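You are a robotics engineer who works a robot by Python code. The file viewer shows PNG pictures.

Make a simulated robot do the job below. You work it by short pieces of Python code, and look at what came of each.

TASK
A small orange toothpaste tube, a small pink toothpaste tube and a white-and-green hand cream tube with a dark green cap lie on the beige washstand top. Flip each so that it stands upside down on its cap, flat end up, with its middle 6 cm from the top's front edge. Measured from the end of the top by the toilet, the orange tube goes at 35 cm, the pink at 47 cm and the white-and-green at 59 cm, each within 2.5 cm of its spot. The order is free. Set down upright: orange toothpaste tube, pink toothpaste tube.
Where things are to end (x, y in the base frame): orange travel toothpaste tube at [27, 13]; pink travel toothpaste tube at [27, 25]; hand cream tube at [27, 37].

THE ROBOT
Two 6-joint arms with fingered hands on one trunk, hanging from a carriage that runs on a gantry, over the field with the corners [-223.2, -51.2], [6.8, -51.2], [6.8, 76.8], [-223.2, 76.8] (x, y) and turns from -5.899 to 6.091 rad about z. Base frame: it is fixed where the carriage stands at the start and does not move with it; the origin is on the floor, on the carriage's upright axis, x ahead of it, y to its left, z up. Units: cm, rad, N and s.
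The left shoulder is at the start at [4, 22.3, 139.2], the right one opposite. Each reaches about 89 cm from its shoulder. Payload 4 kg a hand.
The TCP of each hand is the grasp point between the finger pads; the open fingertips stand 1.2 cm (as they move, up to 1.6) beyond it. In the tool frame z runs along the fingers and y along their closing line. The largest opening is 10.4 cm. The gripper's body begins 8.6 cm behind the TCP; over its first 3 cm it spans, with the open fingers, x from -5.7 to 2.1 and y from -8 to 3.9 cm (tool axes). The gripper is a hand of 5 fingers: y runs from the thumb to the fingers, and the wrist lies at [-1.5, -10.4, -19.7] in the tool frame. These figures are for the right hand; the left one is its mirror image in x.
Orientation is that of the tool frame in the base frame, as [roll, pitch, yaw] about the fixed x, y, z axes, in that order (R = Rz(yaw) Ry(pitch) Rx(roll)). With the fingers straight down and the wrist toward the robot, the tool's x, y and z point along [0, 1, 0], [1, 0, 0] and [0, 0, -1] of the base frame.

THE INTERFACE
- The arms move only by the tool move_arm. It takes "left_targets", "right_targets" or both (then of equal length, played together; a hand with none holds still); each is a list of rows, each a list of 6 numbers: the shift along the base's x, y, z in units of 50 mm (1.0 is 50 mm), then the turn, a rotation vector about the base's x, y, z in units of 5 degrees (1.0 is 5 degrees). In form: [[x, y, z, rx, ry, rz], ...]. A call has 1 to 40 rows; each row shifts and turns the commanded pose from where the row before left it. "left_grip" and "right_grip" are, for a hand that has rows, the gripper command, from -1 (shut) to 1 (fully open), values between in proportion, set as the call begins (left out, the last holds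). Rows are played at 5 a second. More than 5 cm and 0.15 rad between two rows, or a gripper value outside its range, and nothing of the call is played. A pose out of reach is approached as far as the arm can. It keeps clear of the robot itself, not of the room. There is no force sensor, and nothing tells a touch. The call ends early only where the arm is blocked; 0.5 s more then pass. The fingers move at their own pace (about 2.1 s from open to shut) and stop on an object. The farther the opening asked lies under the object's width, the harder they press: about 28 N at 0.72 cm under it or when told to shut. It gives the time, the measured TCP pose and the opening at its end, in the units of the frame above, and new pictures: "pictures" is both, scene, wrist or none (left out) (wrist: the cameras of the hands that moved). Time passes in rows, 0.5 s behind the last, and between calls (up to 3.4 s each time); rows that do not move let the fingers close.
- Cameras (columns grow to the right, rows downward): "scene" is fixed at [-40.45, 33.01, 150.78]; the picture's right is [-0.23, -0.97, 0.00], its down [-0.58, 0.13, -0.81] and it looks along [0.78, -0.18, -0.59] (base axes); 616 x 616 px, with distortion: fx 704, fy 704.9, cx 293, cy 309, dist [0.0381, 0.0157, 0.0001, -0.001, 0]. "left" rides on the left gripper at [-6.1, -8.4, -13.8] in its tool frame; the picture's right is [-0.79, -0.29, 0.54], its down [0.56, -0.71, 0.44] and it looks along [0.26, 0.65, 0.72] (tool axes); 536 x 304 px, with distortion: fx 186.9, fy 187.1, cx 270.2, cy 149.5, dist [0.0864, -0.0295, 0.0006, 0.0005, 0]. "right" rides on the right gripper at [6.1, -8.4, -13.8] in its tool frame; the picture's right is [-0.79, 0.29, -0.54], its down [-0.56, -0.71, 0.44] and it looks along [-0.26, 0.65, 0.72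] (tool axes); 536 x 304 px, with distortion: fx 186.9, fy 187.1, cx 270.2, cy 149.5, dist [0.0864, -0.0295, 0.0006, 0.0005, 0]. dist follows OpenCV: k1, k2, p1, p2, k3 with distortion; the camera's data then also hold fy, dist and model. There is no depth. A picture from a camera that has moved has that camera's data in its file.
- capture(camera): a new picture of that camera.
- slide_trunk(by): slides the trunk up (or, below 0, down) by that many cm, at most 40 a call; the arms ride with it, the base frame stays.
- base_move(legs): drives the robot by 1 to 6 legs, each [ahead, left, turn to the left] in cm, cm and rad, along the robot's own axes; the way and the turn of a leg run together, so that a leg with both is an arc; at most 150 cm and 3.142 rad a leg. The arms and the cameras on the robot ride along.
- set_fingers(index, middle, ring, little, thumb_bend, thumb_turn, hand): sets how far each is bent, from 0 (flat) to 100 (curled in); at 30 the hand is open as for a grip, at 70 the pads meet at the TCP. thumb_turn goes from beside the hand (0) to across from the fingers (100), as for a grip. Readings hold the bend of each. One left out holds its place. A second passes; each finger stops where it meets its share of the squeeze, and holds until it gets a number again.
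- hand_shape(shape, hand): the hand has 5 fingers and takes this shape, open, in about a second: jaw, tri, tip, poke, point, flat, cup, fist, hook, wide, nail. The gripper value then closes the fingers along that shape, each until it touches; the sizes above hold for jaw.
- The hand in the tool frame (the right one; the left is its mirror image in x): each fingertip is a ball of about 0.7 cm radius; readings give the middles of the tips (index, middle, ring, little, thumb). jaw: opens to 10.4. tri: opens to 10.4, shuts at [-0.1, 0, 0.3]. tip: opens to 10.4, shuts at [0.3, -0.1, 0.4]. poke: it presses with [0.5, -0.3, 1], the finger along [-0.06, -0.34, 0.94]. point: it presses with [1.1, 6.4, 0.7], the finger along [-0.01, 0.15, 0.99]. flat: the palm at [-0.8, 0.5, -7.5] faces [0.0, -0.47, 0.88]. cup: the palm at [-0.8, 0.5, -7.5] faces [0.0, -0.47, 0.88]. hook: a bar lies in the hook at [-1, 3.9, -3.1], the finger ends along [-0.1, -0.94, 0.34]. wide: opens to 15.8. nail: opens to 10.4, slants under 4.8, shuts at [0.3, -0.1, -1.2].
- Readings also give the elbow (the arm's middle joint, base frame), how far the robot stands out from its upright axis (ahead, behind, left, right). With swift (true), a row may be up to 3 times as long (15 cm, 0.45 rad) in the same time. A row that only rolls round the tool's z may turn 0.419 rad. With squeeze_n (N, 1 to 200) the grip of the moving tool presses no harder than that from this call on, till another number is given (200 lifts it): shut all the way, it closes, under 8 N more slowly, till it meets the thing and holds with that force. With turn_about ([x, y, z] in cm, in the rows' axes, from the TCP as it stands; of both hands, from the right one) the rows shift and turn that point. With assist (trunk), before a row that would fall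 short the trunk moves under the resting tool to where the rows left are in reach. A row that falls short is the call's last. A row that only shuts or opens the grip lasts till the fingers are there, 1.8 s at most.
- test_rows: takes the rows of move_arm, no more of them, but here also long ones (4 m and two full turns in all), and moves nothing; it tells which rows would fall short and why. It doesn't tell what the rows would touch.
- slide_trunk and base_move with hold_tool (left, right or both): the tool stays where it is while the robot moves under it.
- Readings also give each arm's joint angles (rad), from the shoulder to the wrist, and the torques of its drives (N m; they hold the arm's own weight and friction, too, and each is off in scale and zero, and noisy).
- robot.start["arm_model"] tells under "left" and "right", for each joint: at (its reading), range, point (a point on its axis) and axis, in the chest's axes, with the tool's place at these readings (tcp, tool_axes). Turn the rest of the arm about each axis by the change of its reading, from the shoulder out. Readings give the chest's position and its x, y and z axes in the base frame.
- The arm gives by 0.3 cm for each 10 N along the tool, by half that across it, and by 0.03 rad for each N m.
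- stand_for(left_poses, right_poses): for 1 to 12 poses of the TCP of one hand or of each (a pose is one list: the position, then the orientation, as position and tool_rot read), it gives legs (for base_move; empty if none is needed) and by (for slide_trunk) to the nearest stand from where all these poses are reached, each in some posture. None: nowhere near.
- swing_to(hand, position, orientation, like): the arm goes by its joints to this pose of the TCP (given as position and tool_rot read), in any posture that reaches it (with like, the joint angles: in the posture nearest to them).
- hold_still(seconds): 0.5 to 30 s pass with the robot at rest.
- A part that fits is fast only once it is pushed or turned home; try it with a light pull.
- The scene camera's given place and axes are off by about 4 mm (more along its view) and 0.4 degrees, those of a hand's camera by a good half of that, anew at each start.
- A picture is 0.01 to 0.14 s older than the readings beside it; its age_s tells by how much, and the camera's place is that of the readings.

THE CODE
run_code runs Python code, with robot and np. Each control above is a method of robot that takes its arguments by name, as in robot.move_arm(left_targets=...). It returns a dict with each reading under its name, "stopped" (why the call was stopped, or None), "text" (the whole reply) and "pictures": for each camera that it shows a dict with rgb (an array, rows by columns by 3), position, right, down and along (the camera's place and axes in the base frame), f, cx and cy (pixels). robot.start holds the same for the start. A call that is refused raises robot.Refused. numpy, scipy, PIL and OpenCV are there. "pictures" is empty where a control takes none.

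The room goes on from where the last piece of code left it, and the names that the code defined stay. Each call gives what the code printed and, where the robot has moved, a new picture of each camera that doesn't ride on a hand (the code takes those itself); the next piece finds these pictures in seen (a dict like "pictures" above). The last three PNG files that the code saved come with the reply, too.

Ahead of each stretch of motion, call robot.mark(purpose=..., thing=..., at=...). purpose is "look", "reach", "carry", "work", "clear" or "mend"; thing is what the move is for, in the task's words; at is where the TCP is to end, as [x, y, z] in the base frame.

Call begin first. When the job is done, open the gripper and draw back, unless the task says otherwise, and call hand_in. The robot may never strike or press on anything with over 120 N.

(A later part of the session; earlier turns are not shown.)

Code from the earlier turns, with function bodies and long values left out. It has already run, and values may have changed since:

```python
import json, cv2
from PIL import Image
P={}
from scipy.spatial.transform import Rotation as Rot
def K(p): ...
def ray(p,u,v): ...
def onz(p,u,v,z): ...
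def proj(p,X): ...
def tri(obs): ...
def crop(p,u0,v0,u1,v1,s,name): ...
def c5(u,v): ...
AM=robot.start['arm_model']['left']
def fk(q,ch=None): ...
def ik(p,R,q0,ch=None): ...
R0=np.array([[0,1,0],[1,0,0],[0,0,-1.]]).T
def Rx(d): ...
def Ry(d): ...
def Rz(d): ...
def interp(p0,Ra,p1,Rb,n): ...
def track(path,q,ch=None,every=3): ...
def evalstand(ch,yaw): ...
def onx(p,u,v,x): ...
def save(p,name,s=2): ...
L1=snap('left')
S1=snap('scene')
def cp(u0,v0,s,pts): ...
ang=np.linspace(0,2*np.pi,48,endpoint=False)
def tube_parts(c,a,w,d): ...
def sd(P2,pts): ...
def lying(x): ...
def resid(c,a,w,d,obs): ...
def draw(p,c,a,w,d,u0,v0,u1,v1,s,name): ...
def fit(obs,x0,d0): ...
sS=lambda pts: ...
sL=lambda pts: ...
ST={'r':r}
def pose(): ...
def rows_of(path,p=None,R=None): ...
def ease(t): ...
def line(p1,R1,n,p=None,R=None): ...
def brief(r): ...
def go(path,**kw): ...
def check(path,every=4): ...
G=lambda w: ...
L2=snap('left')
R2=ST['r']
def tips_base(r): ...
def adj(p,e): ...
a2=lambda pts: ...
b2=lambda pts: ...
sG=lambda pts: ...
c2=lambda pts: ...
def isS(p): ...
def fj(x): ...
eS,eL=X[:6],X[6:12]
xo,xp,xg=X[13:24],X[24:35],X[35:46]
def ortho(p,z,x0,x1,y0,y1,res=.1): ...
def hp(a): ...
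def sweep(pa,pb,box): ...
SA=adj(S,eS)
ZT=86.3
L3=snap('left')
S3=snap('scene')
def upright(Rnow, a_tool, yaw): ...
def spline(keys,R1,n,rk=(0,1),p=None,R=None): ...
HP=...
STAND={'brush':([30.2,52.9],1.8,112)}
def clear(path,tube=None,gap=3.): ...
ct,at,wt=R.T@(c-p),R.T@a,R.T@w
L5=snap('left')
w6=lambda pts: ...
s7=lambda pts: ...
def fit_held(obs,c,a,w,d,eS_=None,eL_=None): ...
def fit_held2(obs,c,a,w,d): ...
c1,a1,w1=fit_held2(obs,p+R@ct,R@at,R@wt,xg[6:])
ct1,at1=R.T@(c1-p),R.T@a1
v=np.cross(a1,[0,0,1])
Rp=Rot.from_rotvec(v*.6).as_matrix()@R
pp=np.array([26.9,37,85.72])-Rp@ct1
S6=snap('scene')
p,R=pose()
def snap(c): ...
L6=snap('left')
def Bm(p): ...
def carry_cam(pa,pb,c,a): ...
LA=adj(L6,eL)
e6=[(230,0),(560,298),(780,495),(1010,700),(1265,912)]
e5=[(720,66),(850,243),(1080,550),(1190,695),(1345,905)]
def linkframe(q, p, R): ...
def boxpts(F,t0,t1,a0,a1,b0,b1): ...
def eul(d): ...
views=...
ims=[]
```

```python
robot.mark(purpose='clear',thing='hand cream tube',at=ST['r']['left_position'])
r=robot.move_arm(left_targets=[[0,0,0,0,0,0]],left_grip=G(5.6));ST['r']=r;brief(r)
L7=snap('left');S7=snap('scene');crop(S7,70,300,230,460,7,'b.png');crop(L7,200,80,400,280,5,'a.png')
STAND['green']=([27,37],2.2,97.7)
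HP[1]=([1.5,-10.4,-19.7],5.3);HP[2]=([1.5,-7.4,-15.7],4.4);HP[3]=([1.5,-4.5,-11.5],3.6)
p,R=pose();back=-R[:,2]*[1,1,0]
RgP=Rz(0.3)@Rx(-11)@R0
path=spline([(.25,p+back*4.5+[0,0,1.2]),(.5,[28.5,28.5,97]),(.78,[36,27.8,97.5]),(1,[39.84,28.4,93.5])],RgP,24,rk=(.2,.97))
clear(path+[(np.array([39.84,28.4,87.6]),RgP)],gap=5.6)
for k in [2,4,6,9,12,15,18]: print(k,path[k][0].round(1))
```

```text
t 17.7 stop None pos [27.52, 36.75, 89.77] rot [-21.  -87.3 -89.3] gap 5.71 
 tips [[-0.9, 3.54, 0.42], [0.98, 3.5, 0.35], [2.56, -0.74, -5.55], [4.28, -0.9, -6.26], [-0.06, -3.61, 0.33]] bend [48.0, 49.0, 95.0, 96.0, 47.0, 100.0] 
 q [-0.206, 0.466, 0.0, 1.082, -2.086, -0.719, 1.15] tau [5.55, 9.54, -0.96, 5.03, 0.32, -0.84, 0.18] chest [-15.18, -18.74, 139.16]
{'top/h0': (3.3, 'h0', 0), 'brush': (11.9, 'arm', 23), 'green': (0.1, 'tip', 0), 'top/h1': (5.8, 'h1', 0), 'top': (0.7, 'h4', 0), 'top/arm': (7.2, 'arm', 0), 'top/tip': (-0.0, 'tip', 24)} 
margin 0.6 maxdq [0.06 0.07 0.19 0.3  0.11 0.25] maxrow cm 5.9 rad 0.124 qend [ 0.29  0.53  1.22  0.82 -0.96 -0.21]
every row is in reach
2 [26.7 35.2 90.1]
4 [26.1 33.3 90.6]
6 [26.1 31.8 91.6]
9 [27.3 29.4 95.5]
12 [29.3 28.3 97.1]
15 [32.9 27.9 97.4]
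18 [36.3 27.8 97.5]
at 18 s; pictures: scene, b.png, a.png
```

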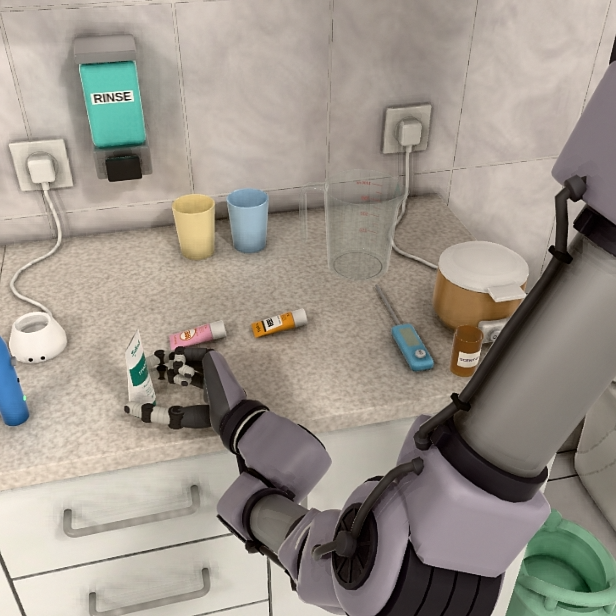

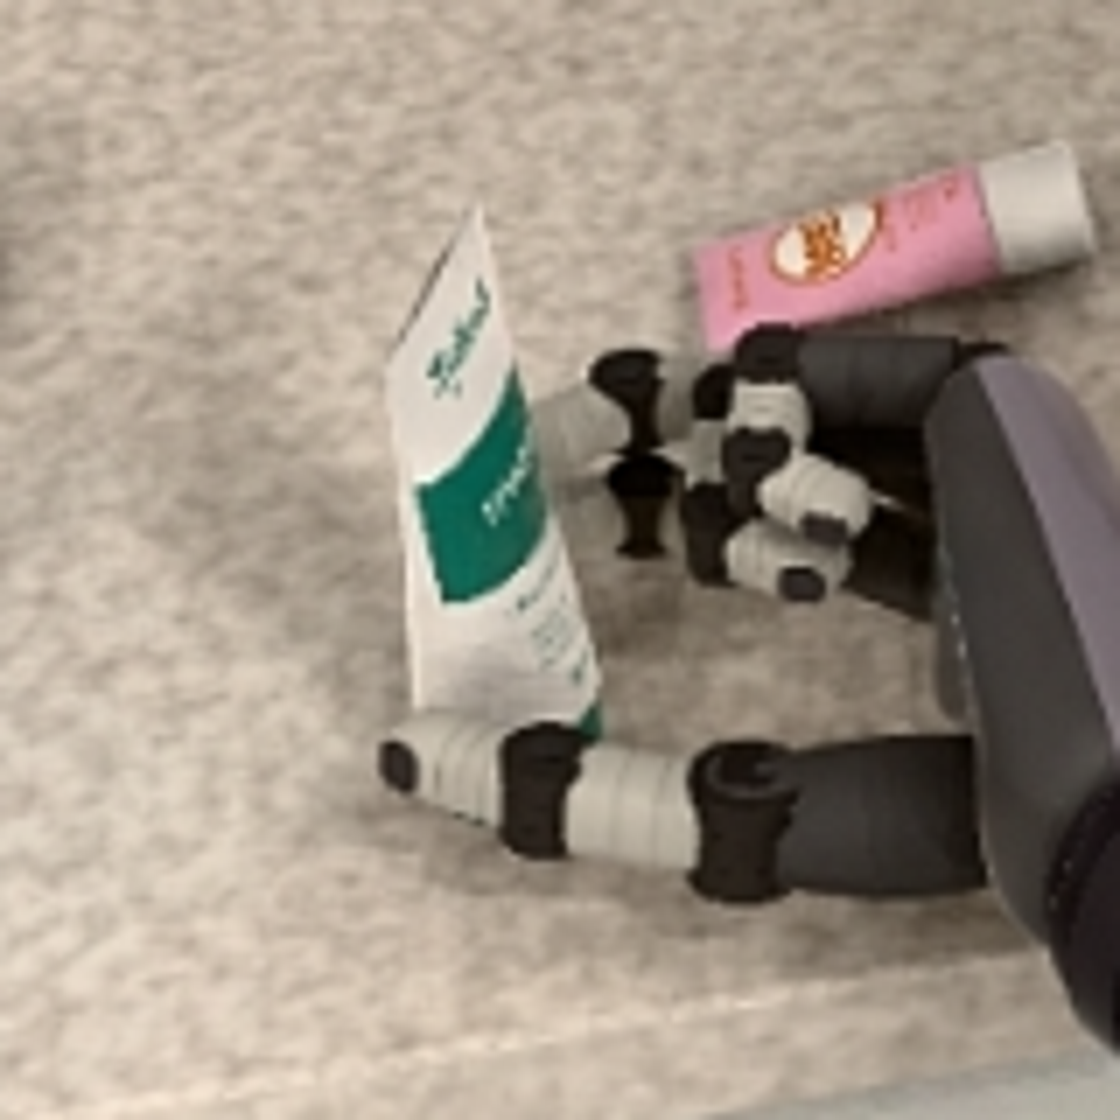

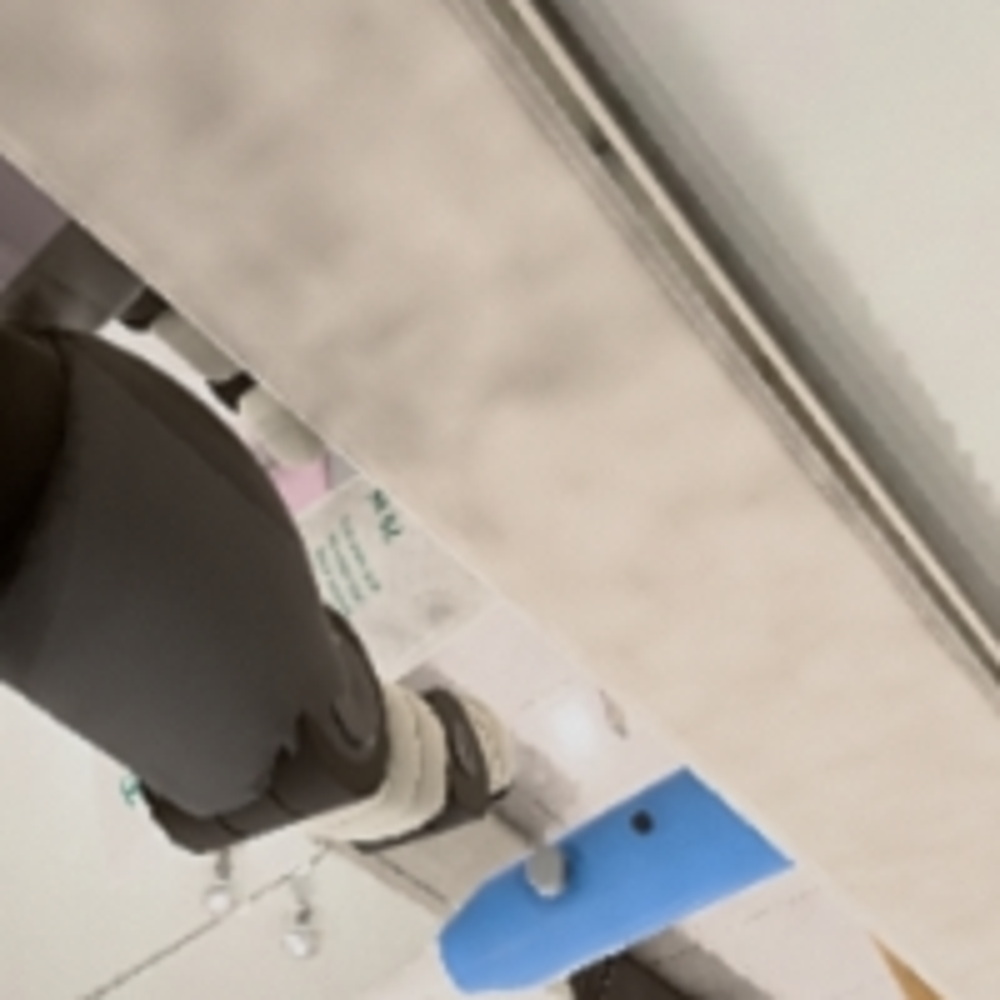

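```python
p,R=pose();back=-R[:,2]*[1,1,0]
pb=p+back*4.8+[0,0,1.2]
robot.mark(purpose='clear',thing='hand cream tube',at=[float(x) for x in pb.round(1)])
r=go(line(pb,R,5));snap('left')
path=spline([(.35,[28,28.5,97]),(.72,[36,27.8,97.5]),(1,[39.84,28.4,93.5])],RgP,19,rk=(0.03,.98))
clear(path+line([39.84,28.4,87.6],RgP,3,*path[-1]),gap=5.6)
```

```text
t 19.2 stop None pos [25.72, 32.24, 90.83] rot [-21.  -87.3 -89.3] gap 5.71 
 tips [[-0.9, 3.54, 0.42], [0.98, 3.5, 0.35], [2.63, -0.66, -5.49], [4.28, -0.9, -6.26], [-0.06, -3.61, 0.33]] bend [48.0, 49.0, 95.0, 96.0, 47.0, 100.0] 
 q [-0.297, 0.398, 0.0, 1.25, -2.016, -0.733, 0.995] tau [4.99, 7.36, -0.9, 5.21, 0.1, -0.86, 0.21] chest [-15.18, -18.73, 139.16]
{'top/h0': (4.5, 'h0', 2), 'brush': (11.9, 'arm', 18), 'green': (2.4, 'h2', 21), 'top/h1': (7.8, 'h1', 0), 'top': (2.1, 'h4', 0), 'top/arm': (9.3, 'arm', 0), 'top/tip': (-0.0, 'tip', 21)} 
margin 0.61 maxdq [0.06 0.05 0.12 0.28 0.09 0.23] maxrow cm 2.8 rad 0.127 qend [ 0.29  0.53  1.22  0.82 -0.96 -0.21]
every row is in reach
at 19 s; pictures: scene
```

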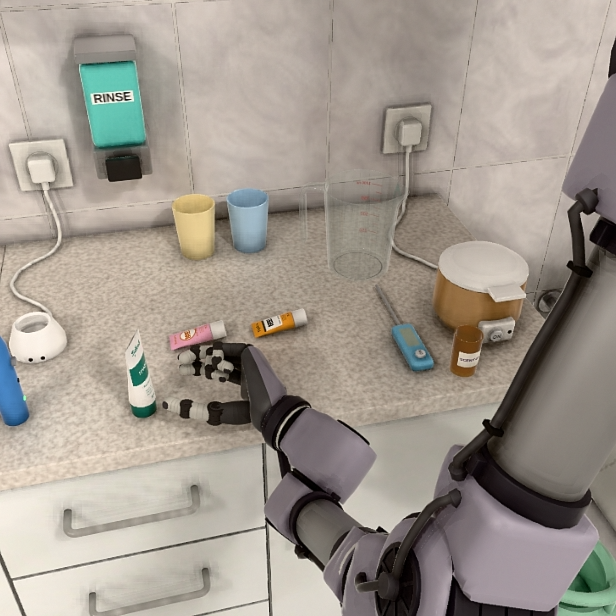

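```python
S8=snap('scene')
robot.mark(purpose='reach',thing='pink toothpaste tube',at=[39.8,28.4,93.5])
r=go(path,left_grip=G(5.2))
L9=snap('left');S9=snap('scene');brief(ST['r']);R9=ST['r']
draw(adj(L9,eL),*lying(xp),xp[6:],220,110,370,260,8,'a.png')
draw(adj(L9,eL),*lying(xo),xo[6:],340,50,500,190,8,'b.png')
crop(S8,100,310,190,430,9,'c.png')
print((proj(adj(L9,eL),tips_base(R9))-[220,110]+.5)*8)
```

```text
t 23.4 stop None pos [40.02, 28.49, 93.5] rot [-179.7   10.9   90. ] gap 5.17 
 tips [[-0.91, 3.32, 0.39], [1.01, 3.26, 0.4], [2.63, -0.66, -5.49], [4.18, -1.03, -6.19], [0.09, -3.37, 0.29]] bend [50.0, 50.0, 95.0, 96.0, 50.0, 100.0] 
 q [0.264, 0.604, 0.0, 1.41, 0.822, -1.075, -0.073] tau [13.12, 11.18, -1.09, 6.25, -0.74, 0.9, 0.14] chest [-15.18, -18.74, 139.16]
t 23.4 stop None pos [40.02, 28.49, 93.5] rot [-179.7   10.9   90. ] gap 5.17 
 tips [[-0.91, 3.32, 0.39], [1.01, 3.26, 0.4], [2.63, -0.66, -5.49], [4.18, -1.03, -6.19], [0.09, -3.37, 0.29]] bend [50.0, 50.0, 95.0, 96.0, 50.0, 100.0] 
 q [0.264, 0.604, 0.0, 1.41, 0.822, -1.075, -0.073] tau [13.12, 11.18, -1.09, 6.25, -0.74, 0.9, 0.14] chest [-15.18, -18.74, 139.16]
[[ 446.02025346  391.16638838]
 [ 333.05820762  473.22948113]
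 [ -72.78406282  668.15034027]
 [-261.98043047  774.66234453]
 [ 564.11346595  928.9903951 ]]
at 23 s; pictures: scene, a.png, b.png, c.png
```

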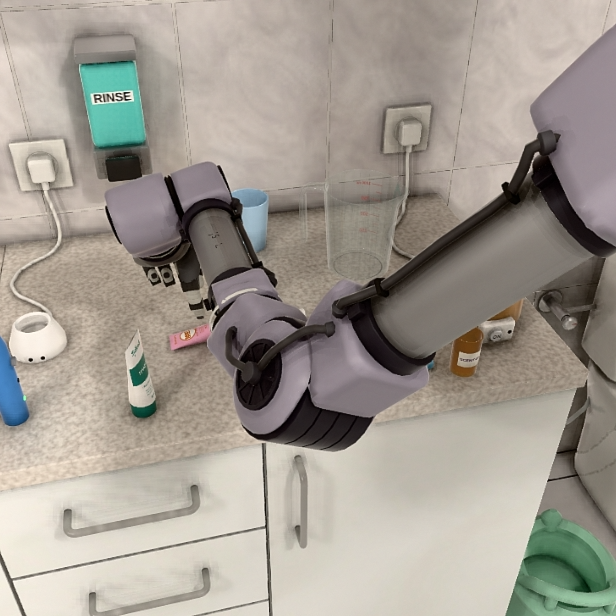

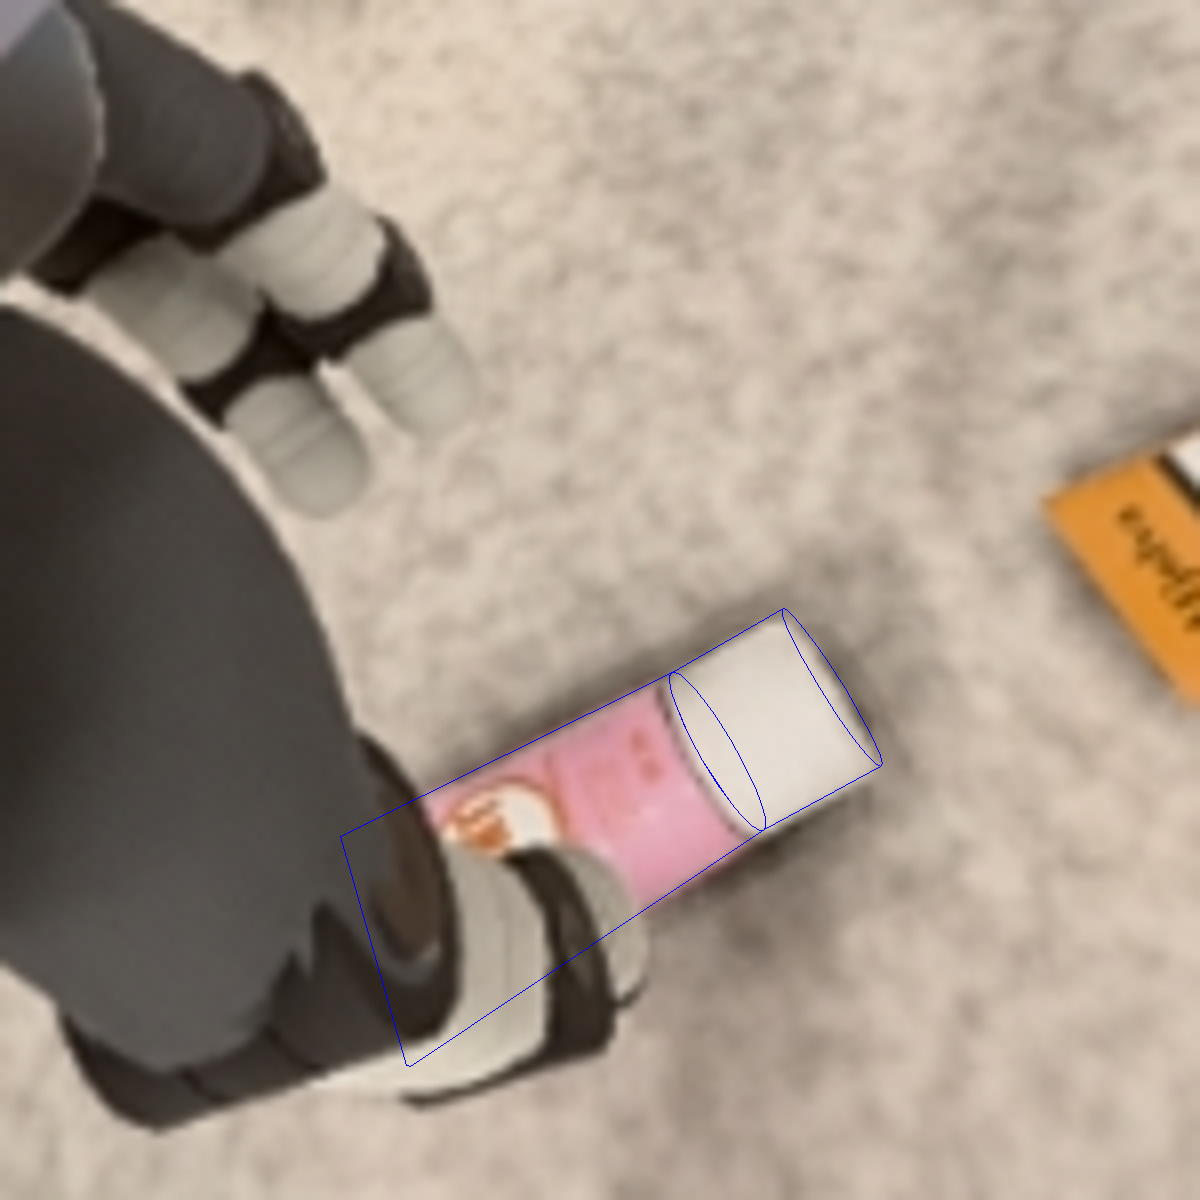

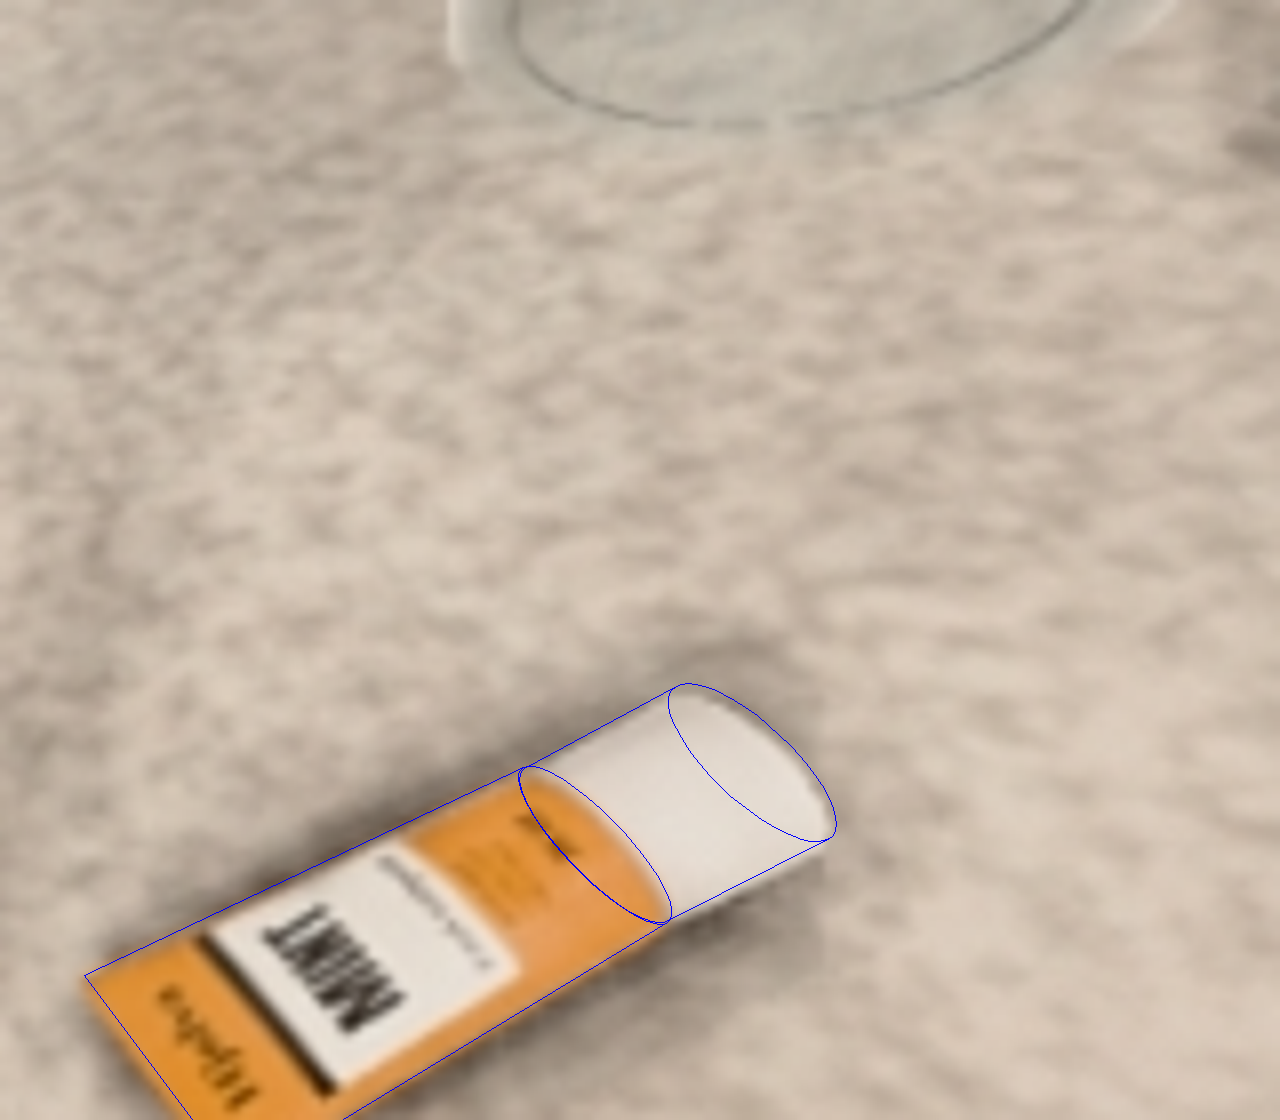

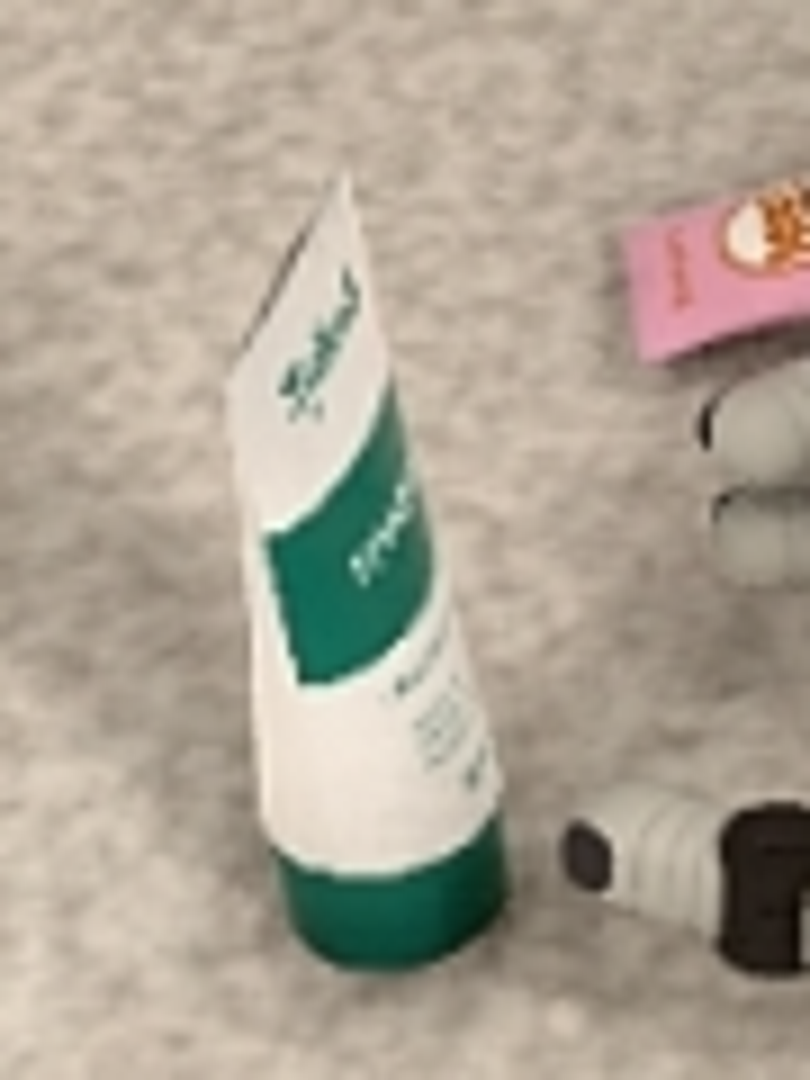

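```python
def mount(p,r):
    R=Rot.from_euler('xyz',r['left_tool_rot']).as_matrix();return R.T@(p['position']-r['left_position']),R.T@Bm(p)
for p_,r_ in [(P['left'],robot.start),(L2,R2),(L9,R9)]: m=mount(p_,r_);print(m[0].round(2),m[1].T.round(3).tolist())
for n,pa,pb,box in [('1-9',L1,L9,(46,54,12,24)),('2-9',L2,L9,(46,54,18,28)),('1-3',L1,L3,(45,53,24,32)),('3-9',L3,L9,(44,52,24,31)),('2-3',L2,L3,(44,52,28,36))]:
    print(n,sweep(pa,pb,box),sweep(adj(pa,eL),adj(pb,eL),box))
# fingertips in the hand camera by the nominal mount
B0=np.array([[-.7880,-.2896,.5433],[.5593,-.7054,.4353],[.2572,.647,.7179]]).T
Lt=dict(L9);Lt['position']=np.array([-6.1,-8.4,-13.8]);Lt['right'],Lt['down'],Lt['along']=B0.T
for cam in [Lt,adj(Lt,eL)]:
    print(((proj(cam,np.array(R9['left_fingertips'])[[0,1,4]])-[220,110]+.5)*8).round(0).tolist(),((proj(cam,np.array(R2['left_fingertips'])[[0,1,4]])-[230,120]+.5)*10).round(0).tolist())
```

```text
[ -5.89  -8.3  -13.84] [[-0.787, -0.29, 0.544], [0.56, -0.706, 0.434], [0.258, 0.647, 0.718]]
[ -5.94  -8.27 -13.59] [[-0.789, -0.289, 0.542], [0.558, -0.706, 0.436], [0.257, 0.646, 0.718]]
[ -5.91  -8.4  -13.91] [[-0.789, -0.29, 0.542], [0.559, -0.705, 0.436], [0.256, 0.647, 0.718]]
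1-9 [85.85  0.89] [86.15  0.89]
2-9 [86.    0.88] [86.5   0.86]
1-3 [85.8   0.88] [86.2   0.95]
3-9 [85.8   0.33] [86.3   0.33]
2-3 [85.7   0.84] [86.1   0.84]
[[423.0, 384.0], [309.0, 468.0], [540.0, 934.0]] [[418.0, 351.0], [277.0, 450.0], [606.0, 1123.0]]
[[432.0, 395.0], [319.0, 477.0], [546.0, 935.0]] [[429.0, 366.0], [290.0, 462.0], [614.0, 1123.0]]
at 23 s; pictures: none, as the robot has not moved
```

```python
ZT=85.9
robot.mark(purpose='reach',thing='pink toothpaste tube',at=[39.9,28.4,87.4])
r=go(line([39.9,28.4,87.38],RgP,6))
L10=snap('left');S10=snap('scene');crop(L10,220,110,370,260,7,'a.png');crop(S10,100,240,260,430,6,'b.png')
print(tips_base(ST['r']).round(2))
```

```text
t 24.9 stop None pos [39.86, 28.34, 87.53] rot [179.9  11.2  90.4] gap 5.17 
 tips [[-0.91, 3.32, 0.39], [1.01, 3.26, 0.4], [2.63, -0.66, -5.49], [4.18, -1.03, -6.19], [0.09, -3.37, 0.29]] bend [50.0, 50.0, 95.0, 96.0, 50.0, 100.0] 
 q [0.286, 0.531, 0.0, 1.225, 0.822, -0.949, -0.202] tau [13.85, 10.77, -0.98, 6.34, -0.7, 0.87, 0.18] chest [-15.18, -18.74, 139.16]
[[43.19 27.4  87.33]
 [43.11 29.28 86.95]
 [39.16 31.98 92.4 ]
 [38.78 33.64 92.78]
 [36.49 28.35 87.22]]
at 25 s; pictures: scene, a.png, b.png
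```

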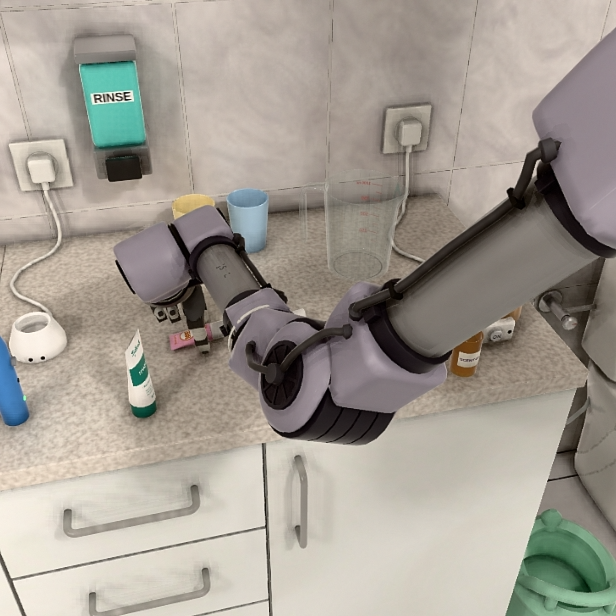

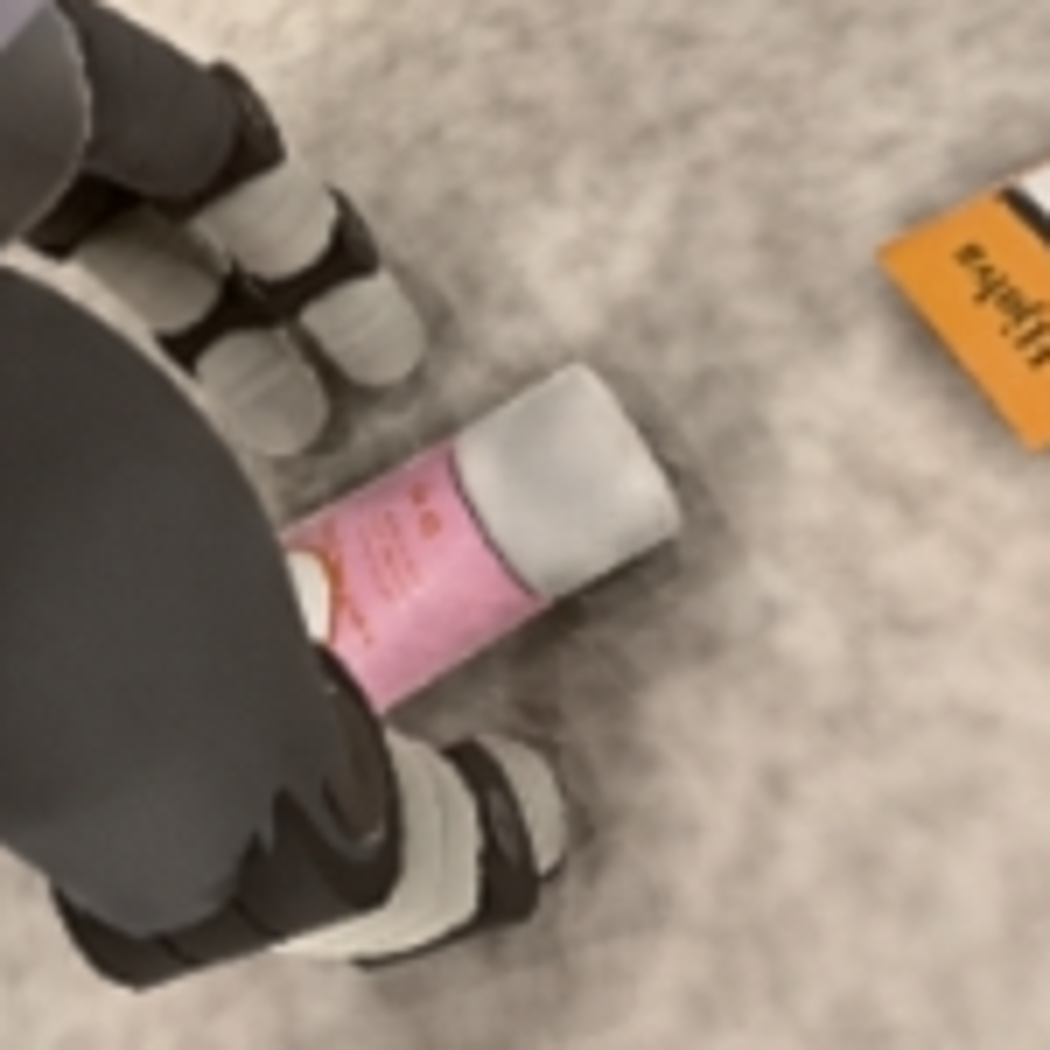

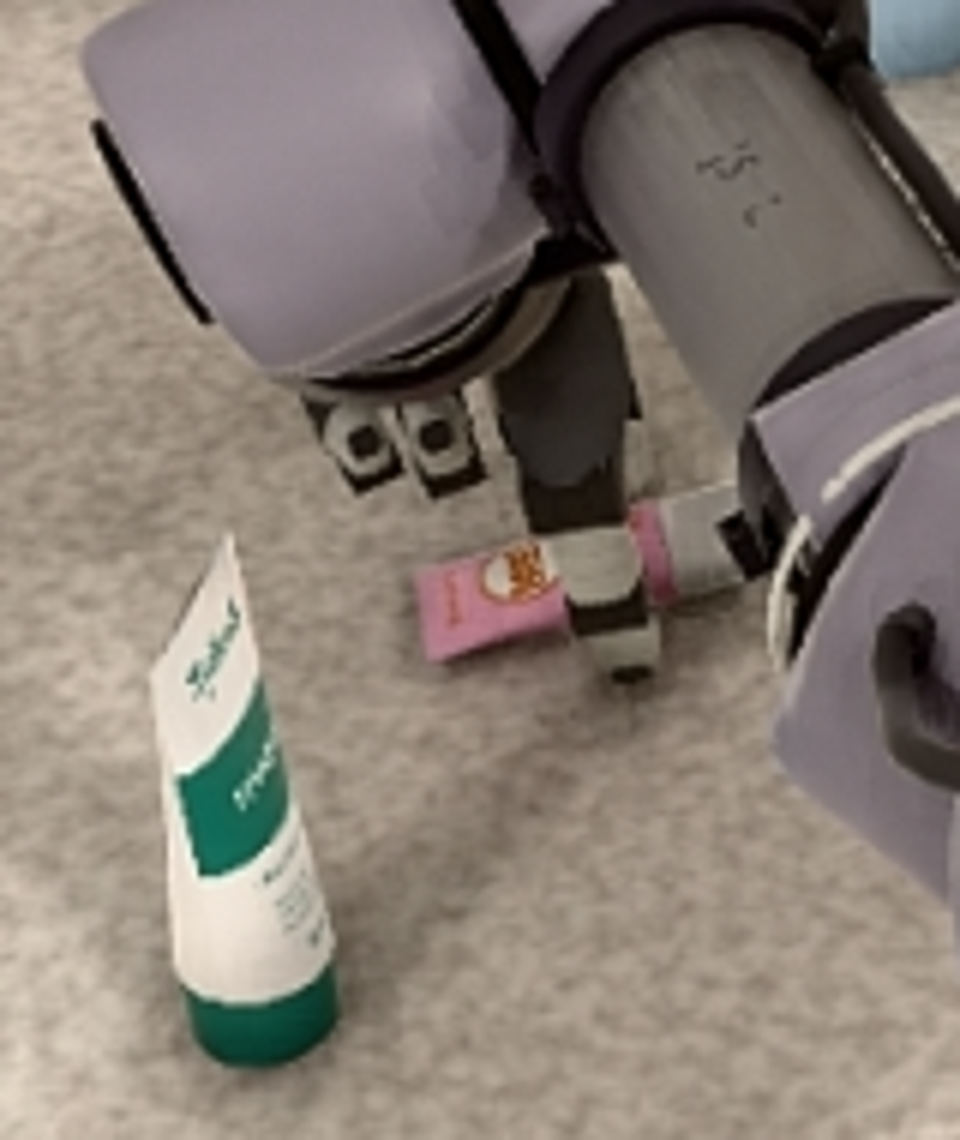

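```python
MT=np.array([-5.97,-8.35,-13.8])
def tcp_cam(pc): 
    p,R=pose();return pc['position']-R@MT
print(tcp_cam(L10))
r=robot.move_arm(left_targets=[[0,0,-0.03,0,0,0]],left_grip=-1,squeeze_n=9);ST['r']=r;brief(r)
L11=snap('left');S11=snap('scene');crop(L11,220,110,370,260,7,'a.png');crop(S11,100,240,260,430,6,'b.png')
print(tips_base(ST['r']).round(2),tcp_cam(L11))
```

```text
[39.88268017 28.33272999 87.52286005]
t 26.3 stop None pos [39.91, 28.36, 87.38] rot [179.7  11.1  90.4] gap 2.51 
 tips [[-0.75, 1.84, 0.39], [0.9, 1.81, 0.45], [2.63, -0.66, -5.49], [4.18, -1.03, -6.19], [-0.18, -2.21, 0.29]] bend [62.0, 62.0, 95.0, 96.0, 60.0, 100.0] 
 q [0.281, 0.529, 0.0, 1.229, 0.82, -0.944, -0.202] tau [11.41, 10.63, -0.97, 5.05, -0.59, 0.32, 0.16] chest [-15.15, -18.73, 139.16]
[[41.76 27.56 87.15]
 [41.72 29.17 86.77]
 [39.2  31.99 92.26]
 [38.81 33.65 92.64]
 [37.7  28.11 87.12]] [39.79998453 28.32551406 87.40571812]
at 26 s; pictures: scene, a.png, b.png
```

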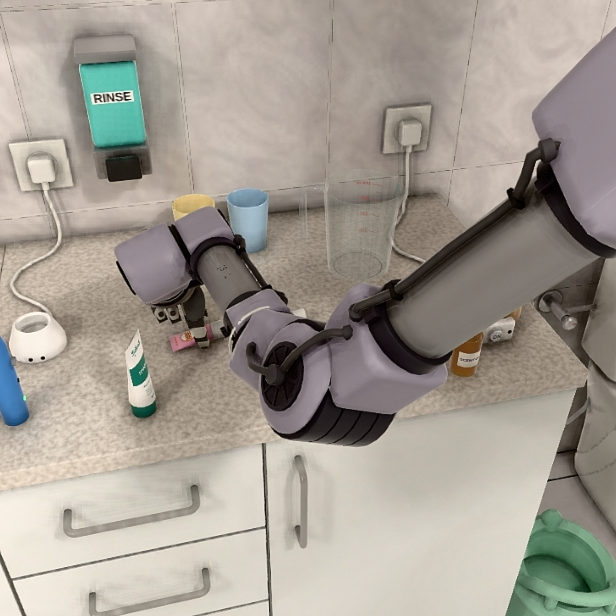

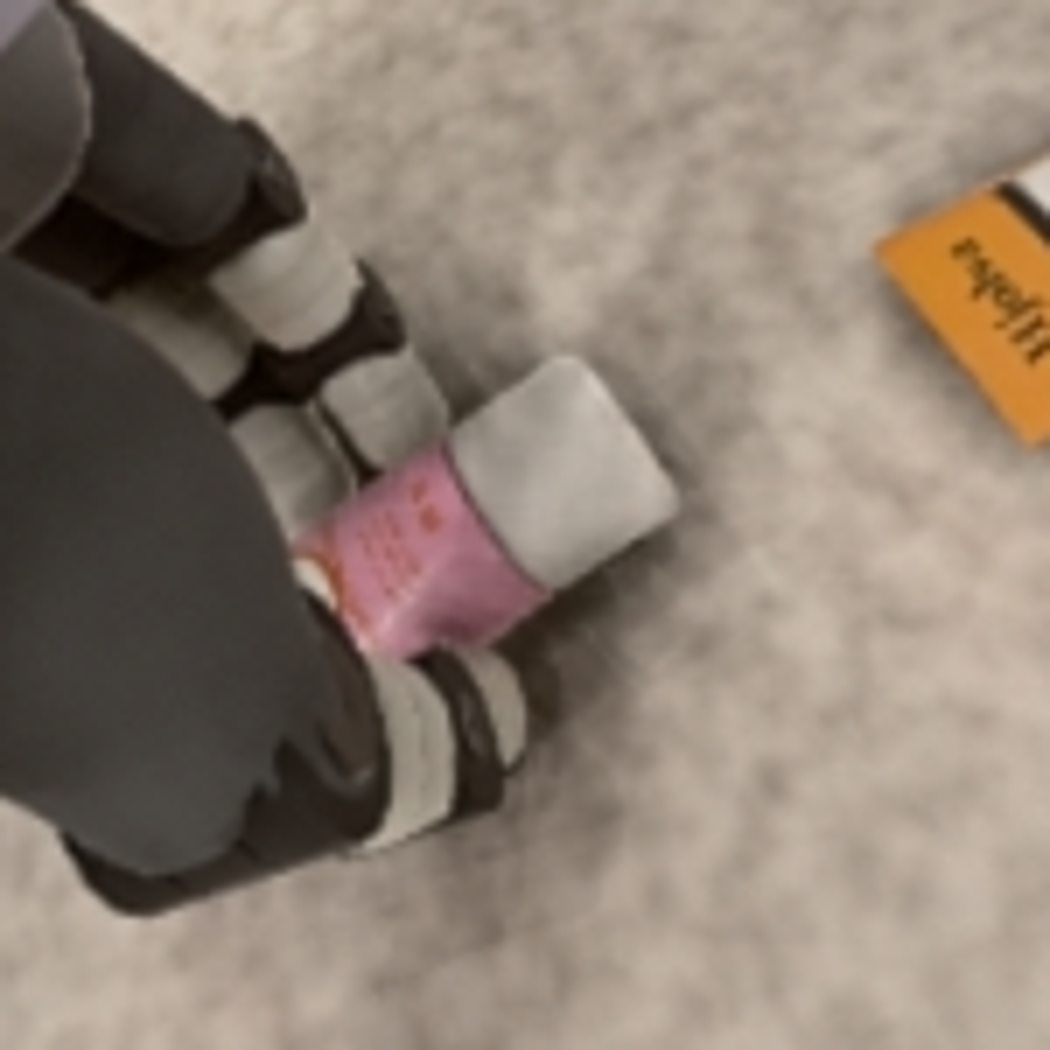

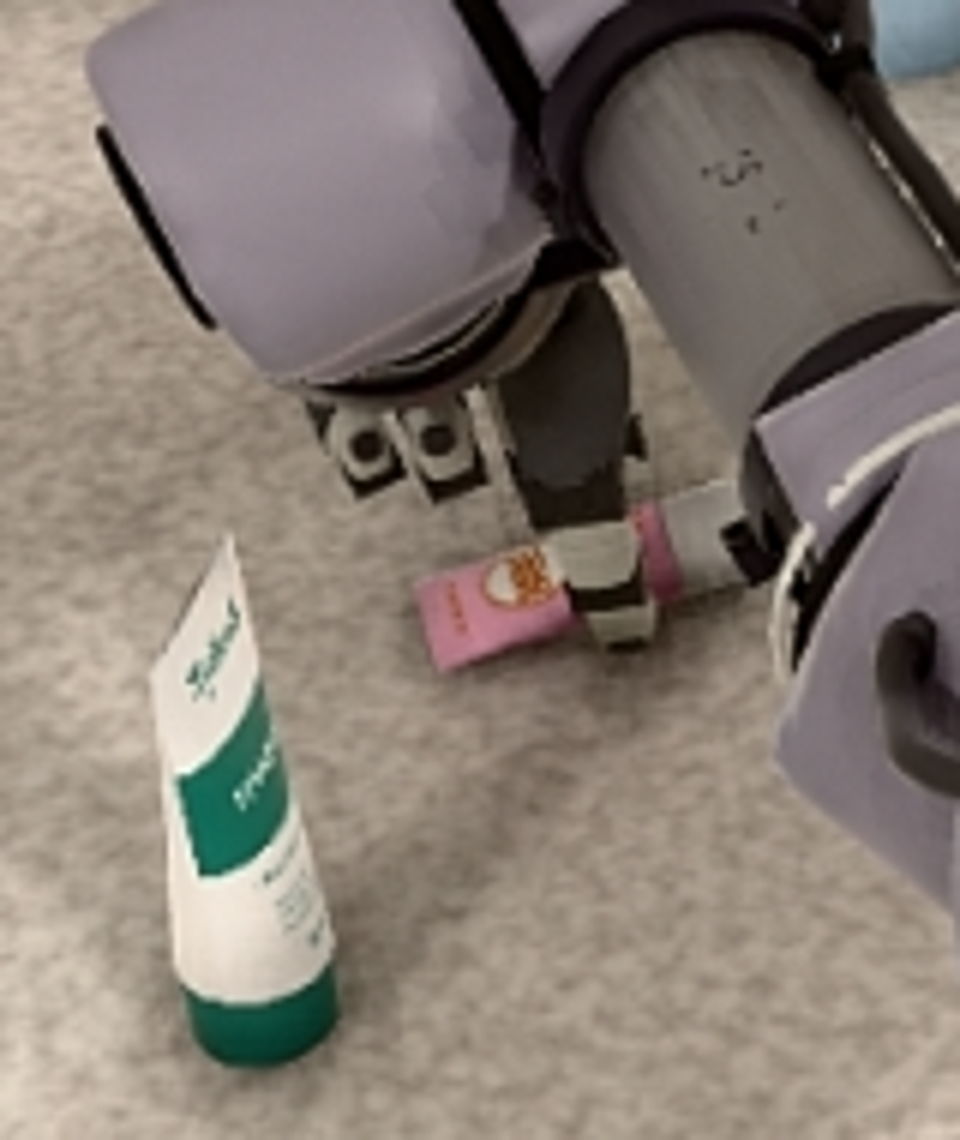

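```python
p,R=pose();c,a,w=lying([39.9,24.87,87.45,3.3,9,0])
ct,at,wt=R.T@(c-p),R.T@a,R.T@w;print(ct,at)
Rp=upright(R,at,-20);pp=np.array([27,25,85.85])-Rp@ct;print(pp,Rp[:,2],Rp[:,1])
path=spline([(.2,p+[-.3,-.4,4.5]),(.55,[32.5,25.8,95.5]),(.85,pp+[0.3,0,4.2]),(1,pp+[0,0,2.2])],Rp,21,rk=(.1,.95))
ZT=85.85
clear(path+[(pp,Rp)],(ct,at,7.9,1.2),gap=2.5)
```

```text
[-3.43786634 -0.0379144   0.60393504] [ 0.99808825 -0.04958178 -0.03689837]
[27.03323622 24.48060245 89.30169836] [ 0.34092669  0.93936548 -0.03689837] [ 0.93822331 -0.34245974 -0.04958178]
{'top/h0': (3.9, 'h0', 19), 'brush': (12.2, 'arm', 0), 'green': (2.6, 'h2', 0), 'top/h1': (6.8, 'h1', 21), 'top': (1.1, 'h5', 21), 'top/arm': (8.2, 'arm', 21), 'top/tip': (0.7, 'tip', 0), 'top/tube': (-0.3, 'tube', 0)} 
margin 0.57 maxdq [0.05 0.06 0.09 0.27 0.09 0.2 ] maxrow cm 2.2 rad 0.123 qend [-0.27  0.22  1.3  -2.   -0.67  0.81]
every row is in reach
at 26 s; pictures: scene
```

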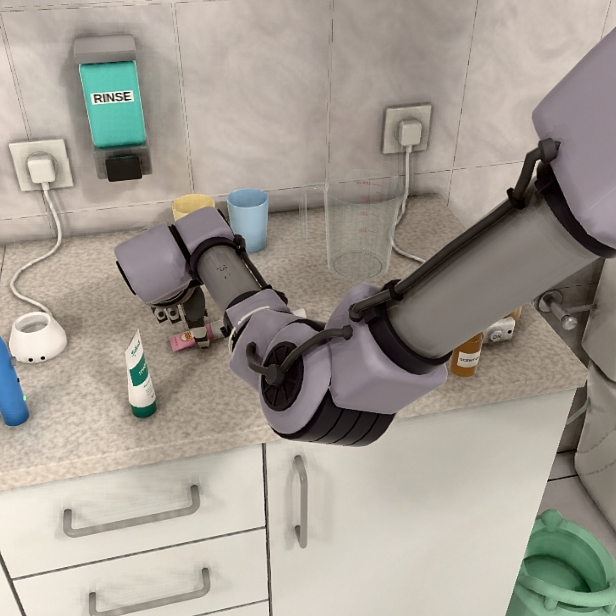

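```python
robot.mark(purpose='carry',thing='pink toothpaste tube',at=[float(v) for v in pp.round(1)])
r=go(path)
L12=snap('left');S12=snap('scene');p,R=pose()
crop(L12,220,110,370,260,8,'a.png');crop(S12,180,320,300,440,10,'b.png');save(L12,'l.png',3)
print(tcp_cam(L12))
```

```text
t 31.1 stop None pos [26.86, 24.27, 91.29] rot [-133.4  -86.4   23.4] gap 2.15 
 tips [[-0.69, 1.67, 0.32], [0.96, 1.72, 0.45], [2.67, -0.53, -6.53], [4.29, -0.8, -7.04], [0.03, -2.08, 0.35]] bend [63.0, 63.0, 100.0, 100.0, 61.0, 100.0] 
 q [-0.304, 0.216, 0.0, 1.396, -1.923, -0.658, 0.721] tau [4.04, 4.06, -0.86, 6.68, -0.02, -0.45, 0.13] chest [-15.18, -18.74, 139.16]
[26.8932176  24.44952779 91.21254535]
at 31 s; pictures: scene, a.png, b.png, l.png
```

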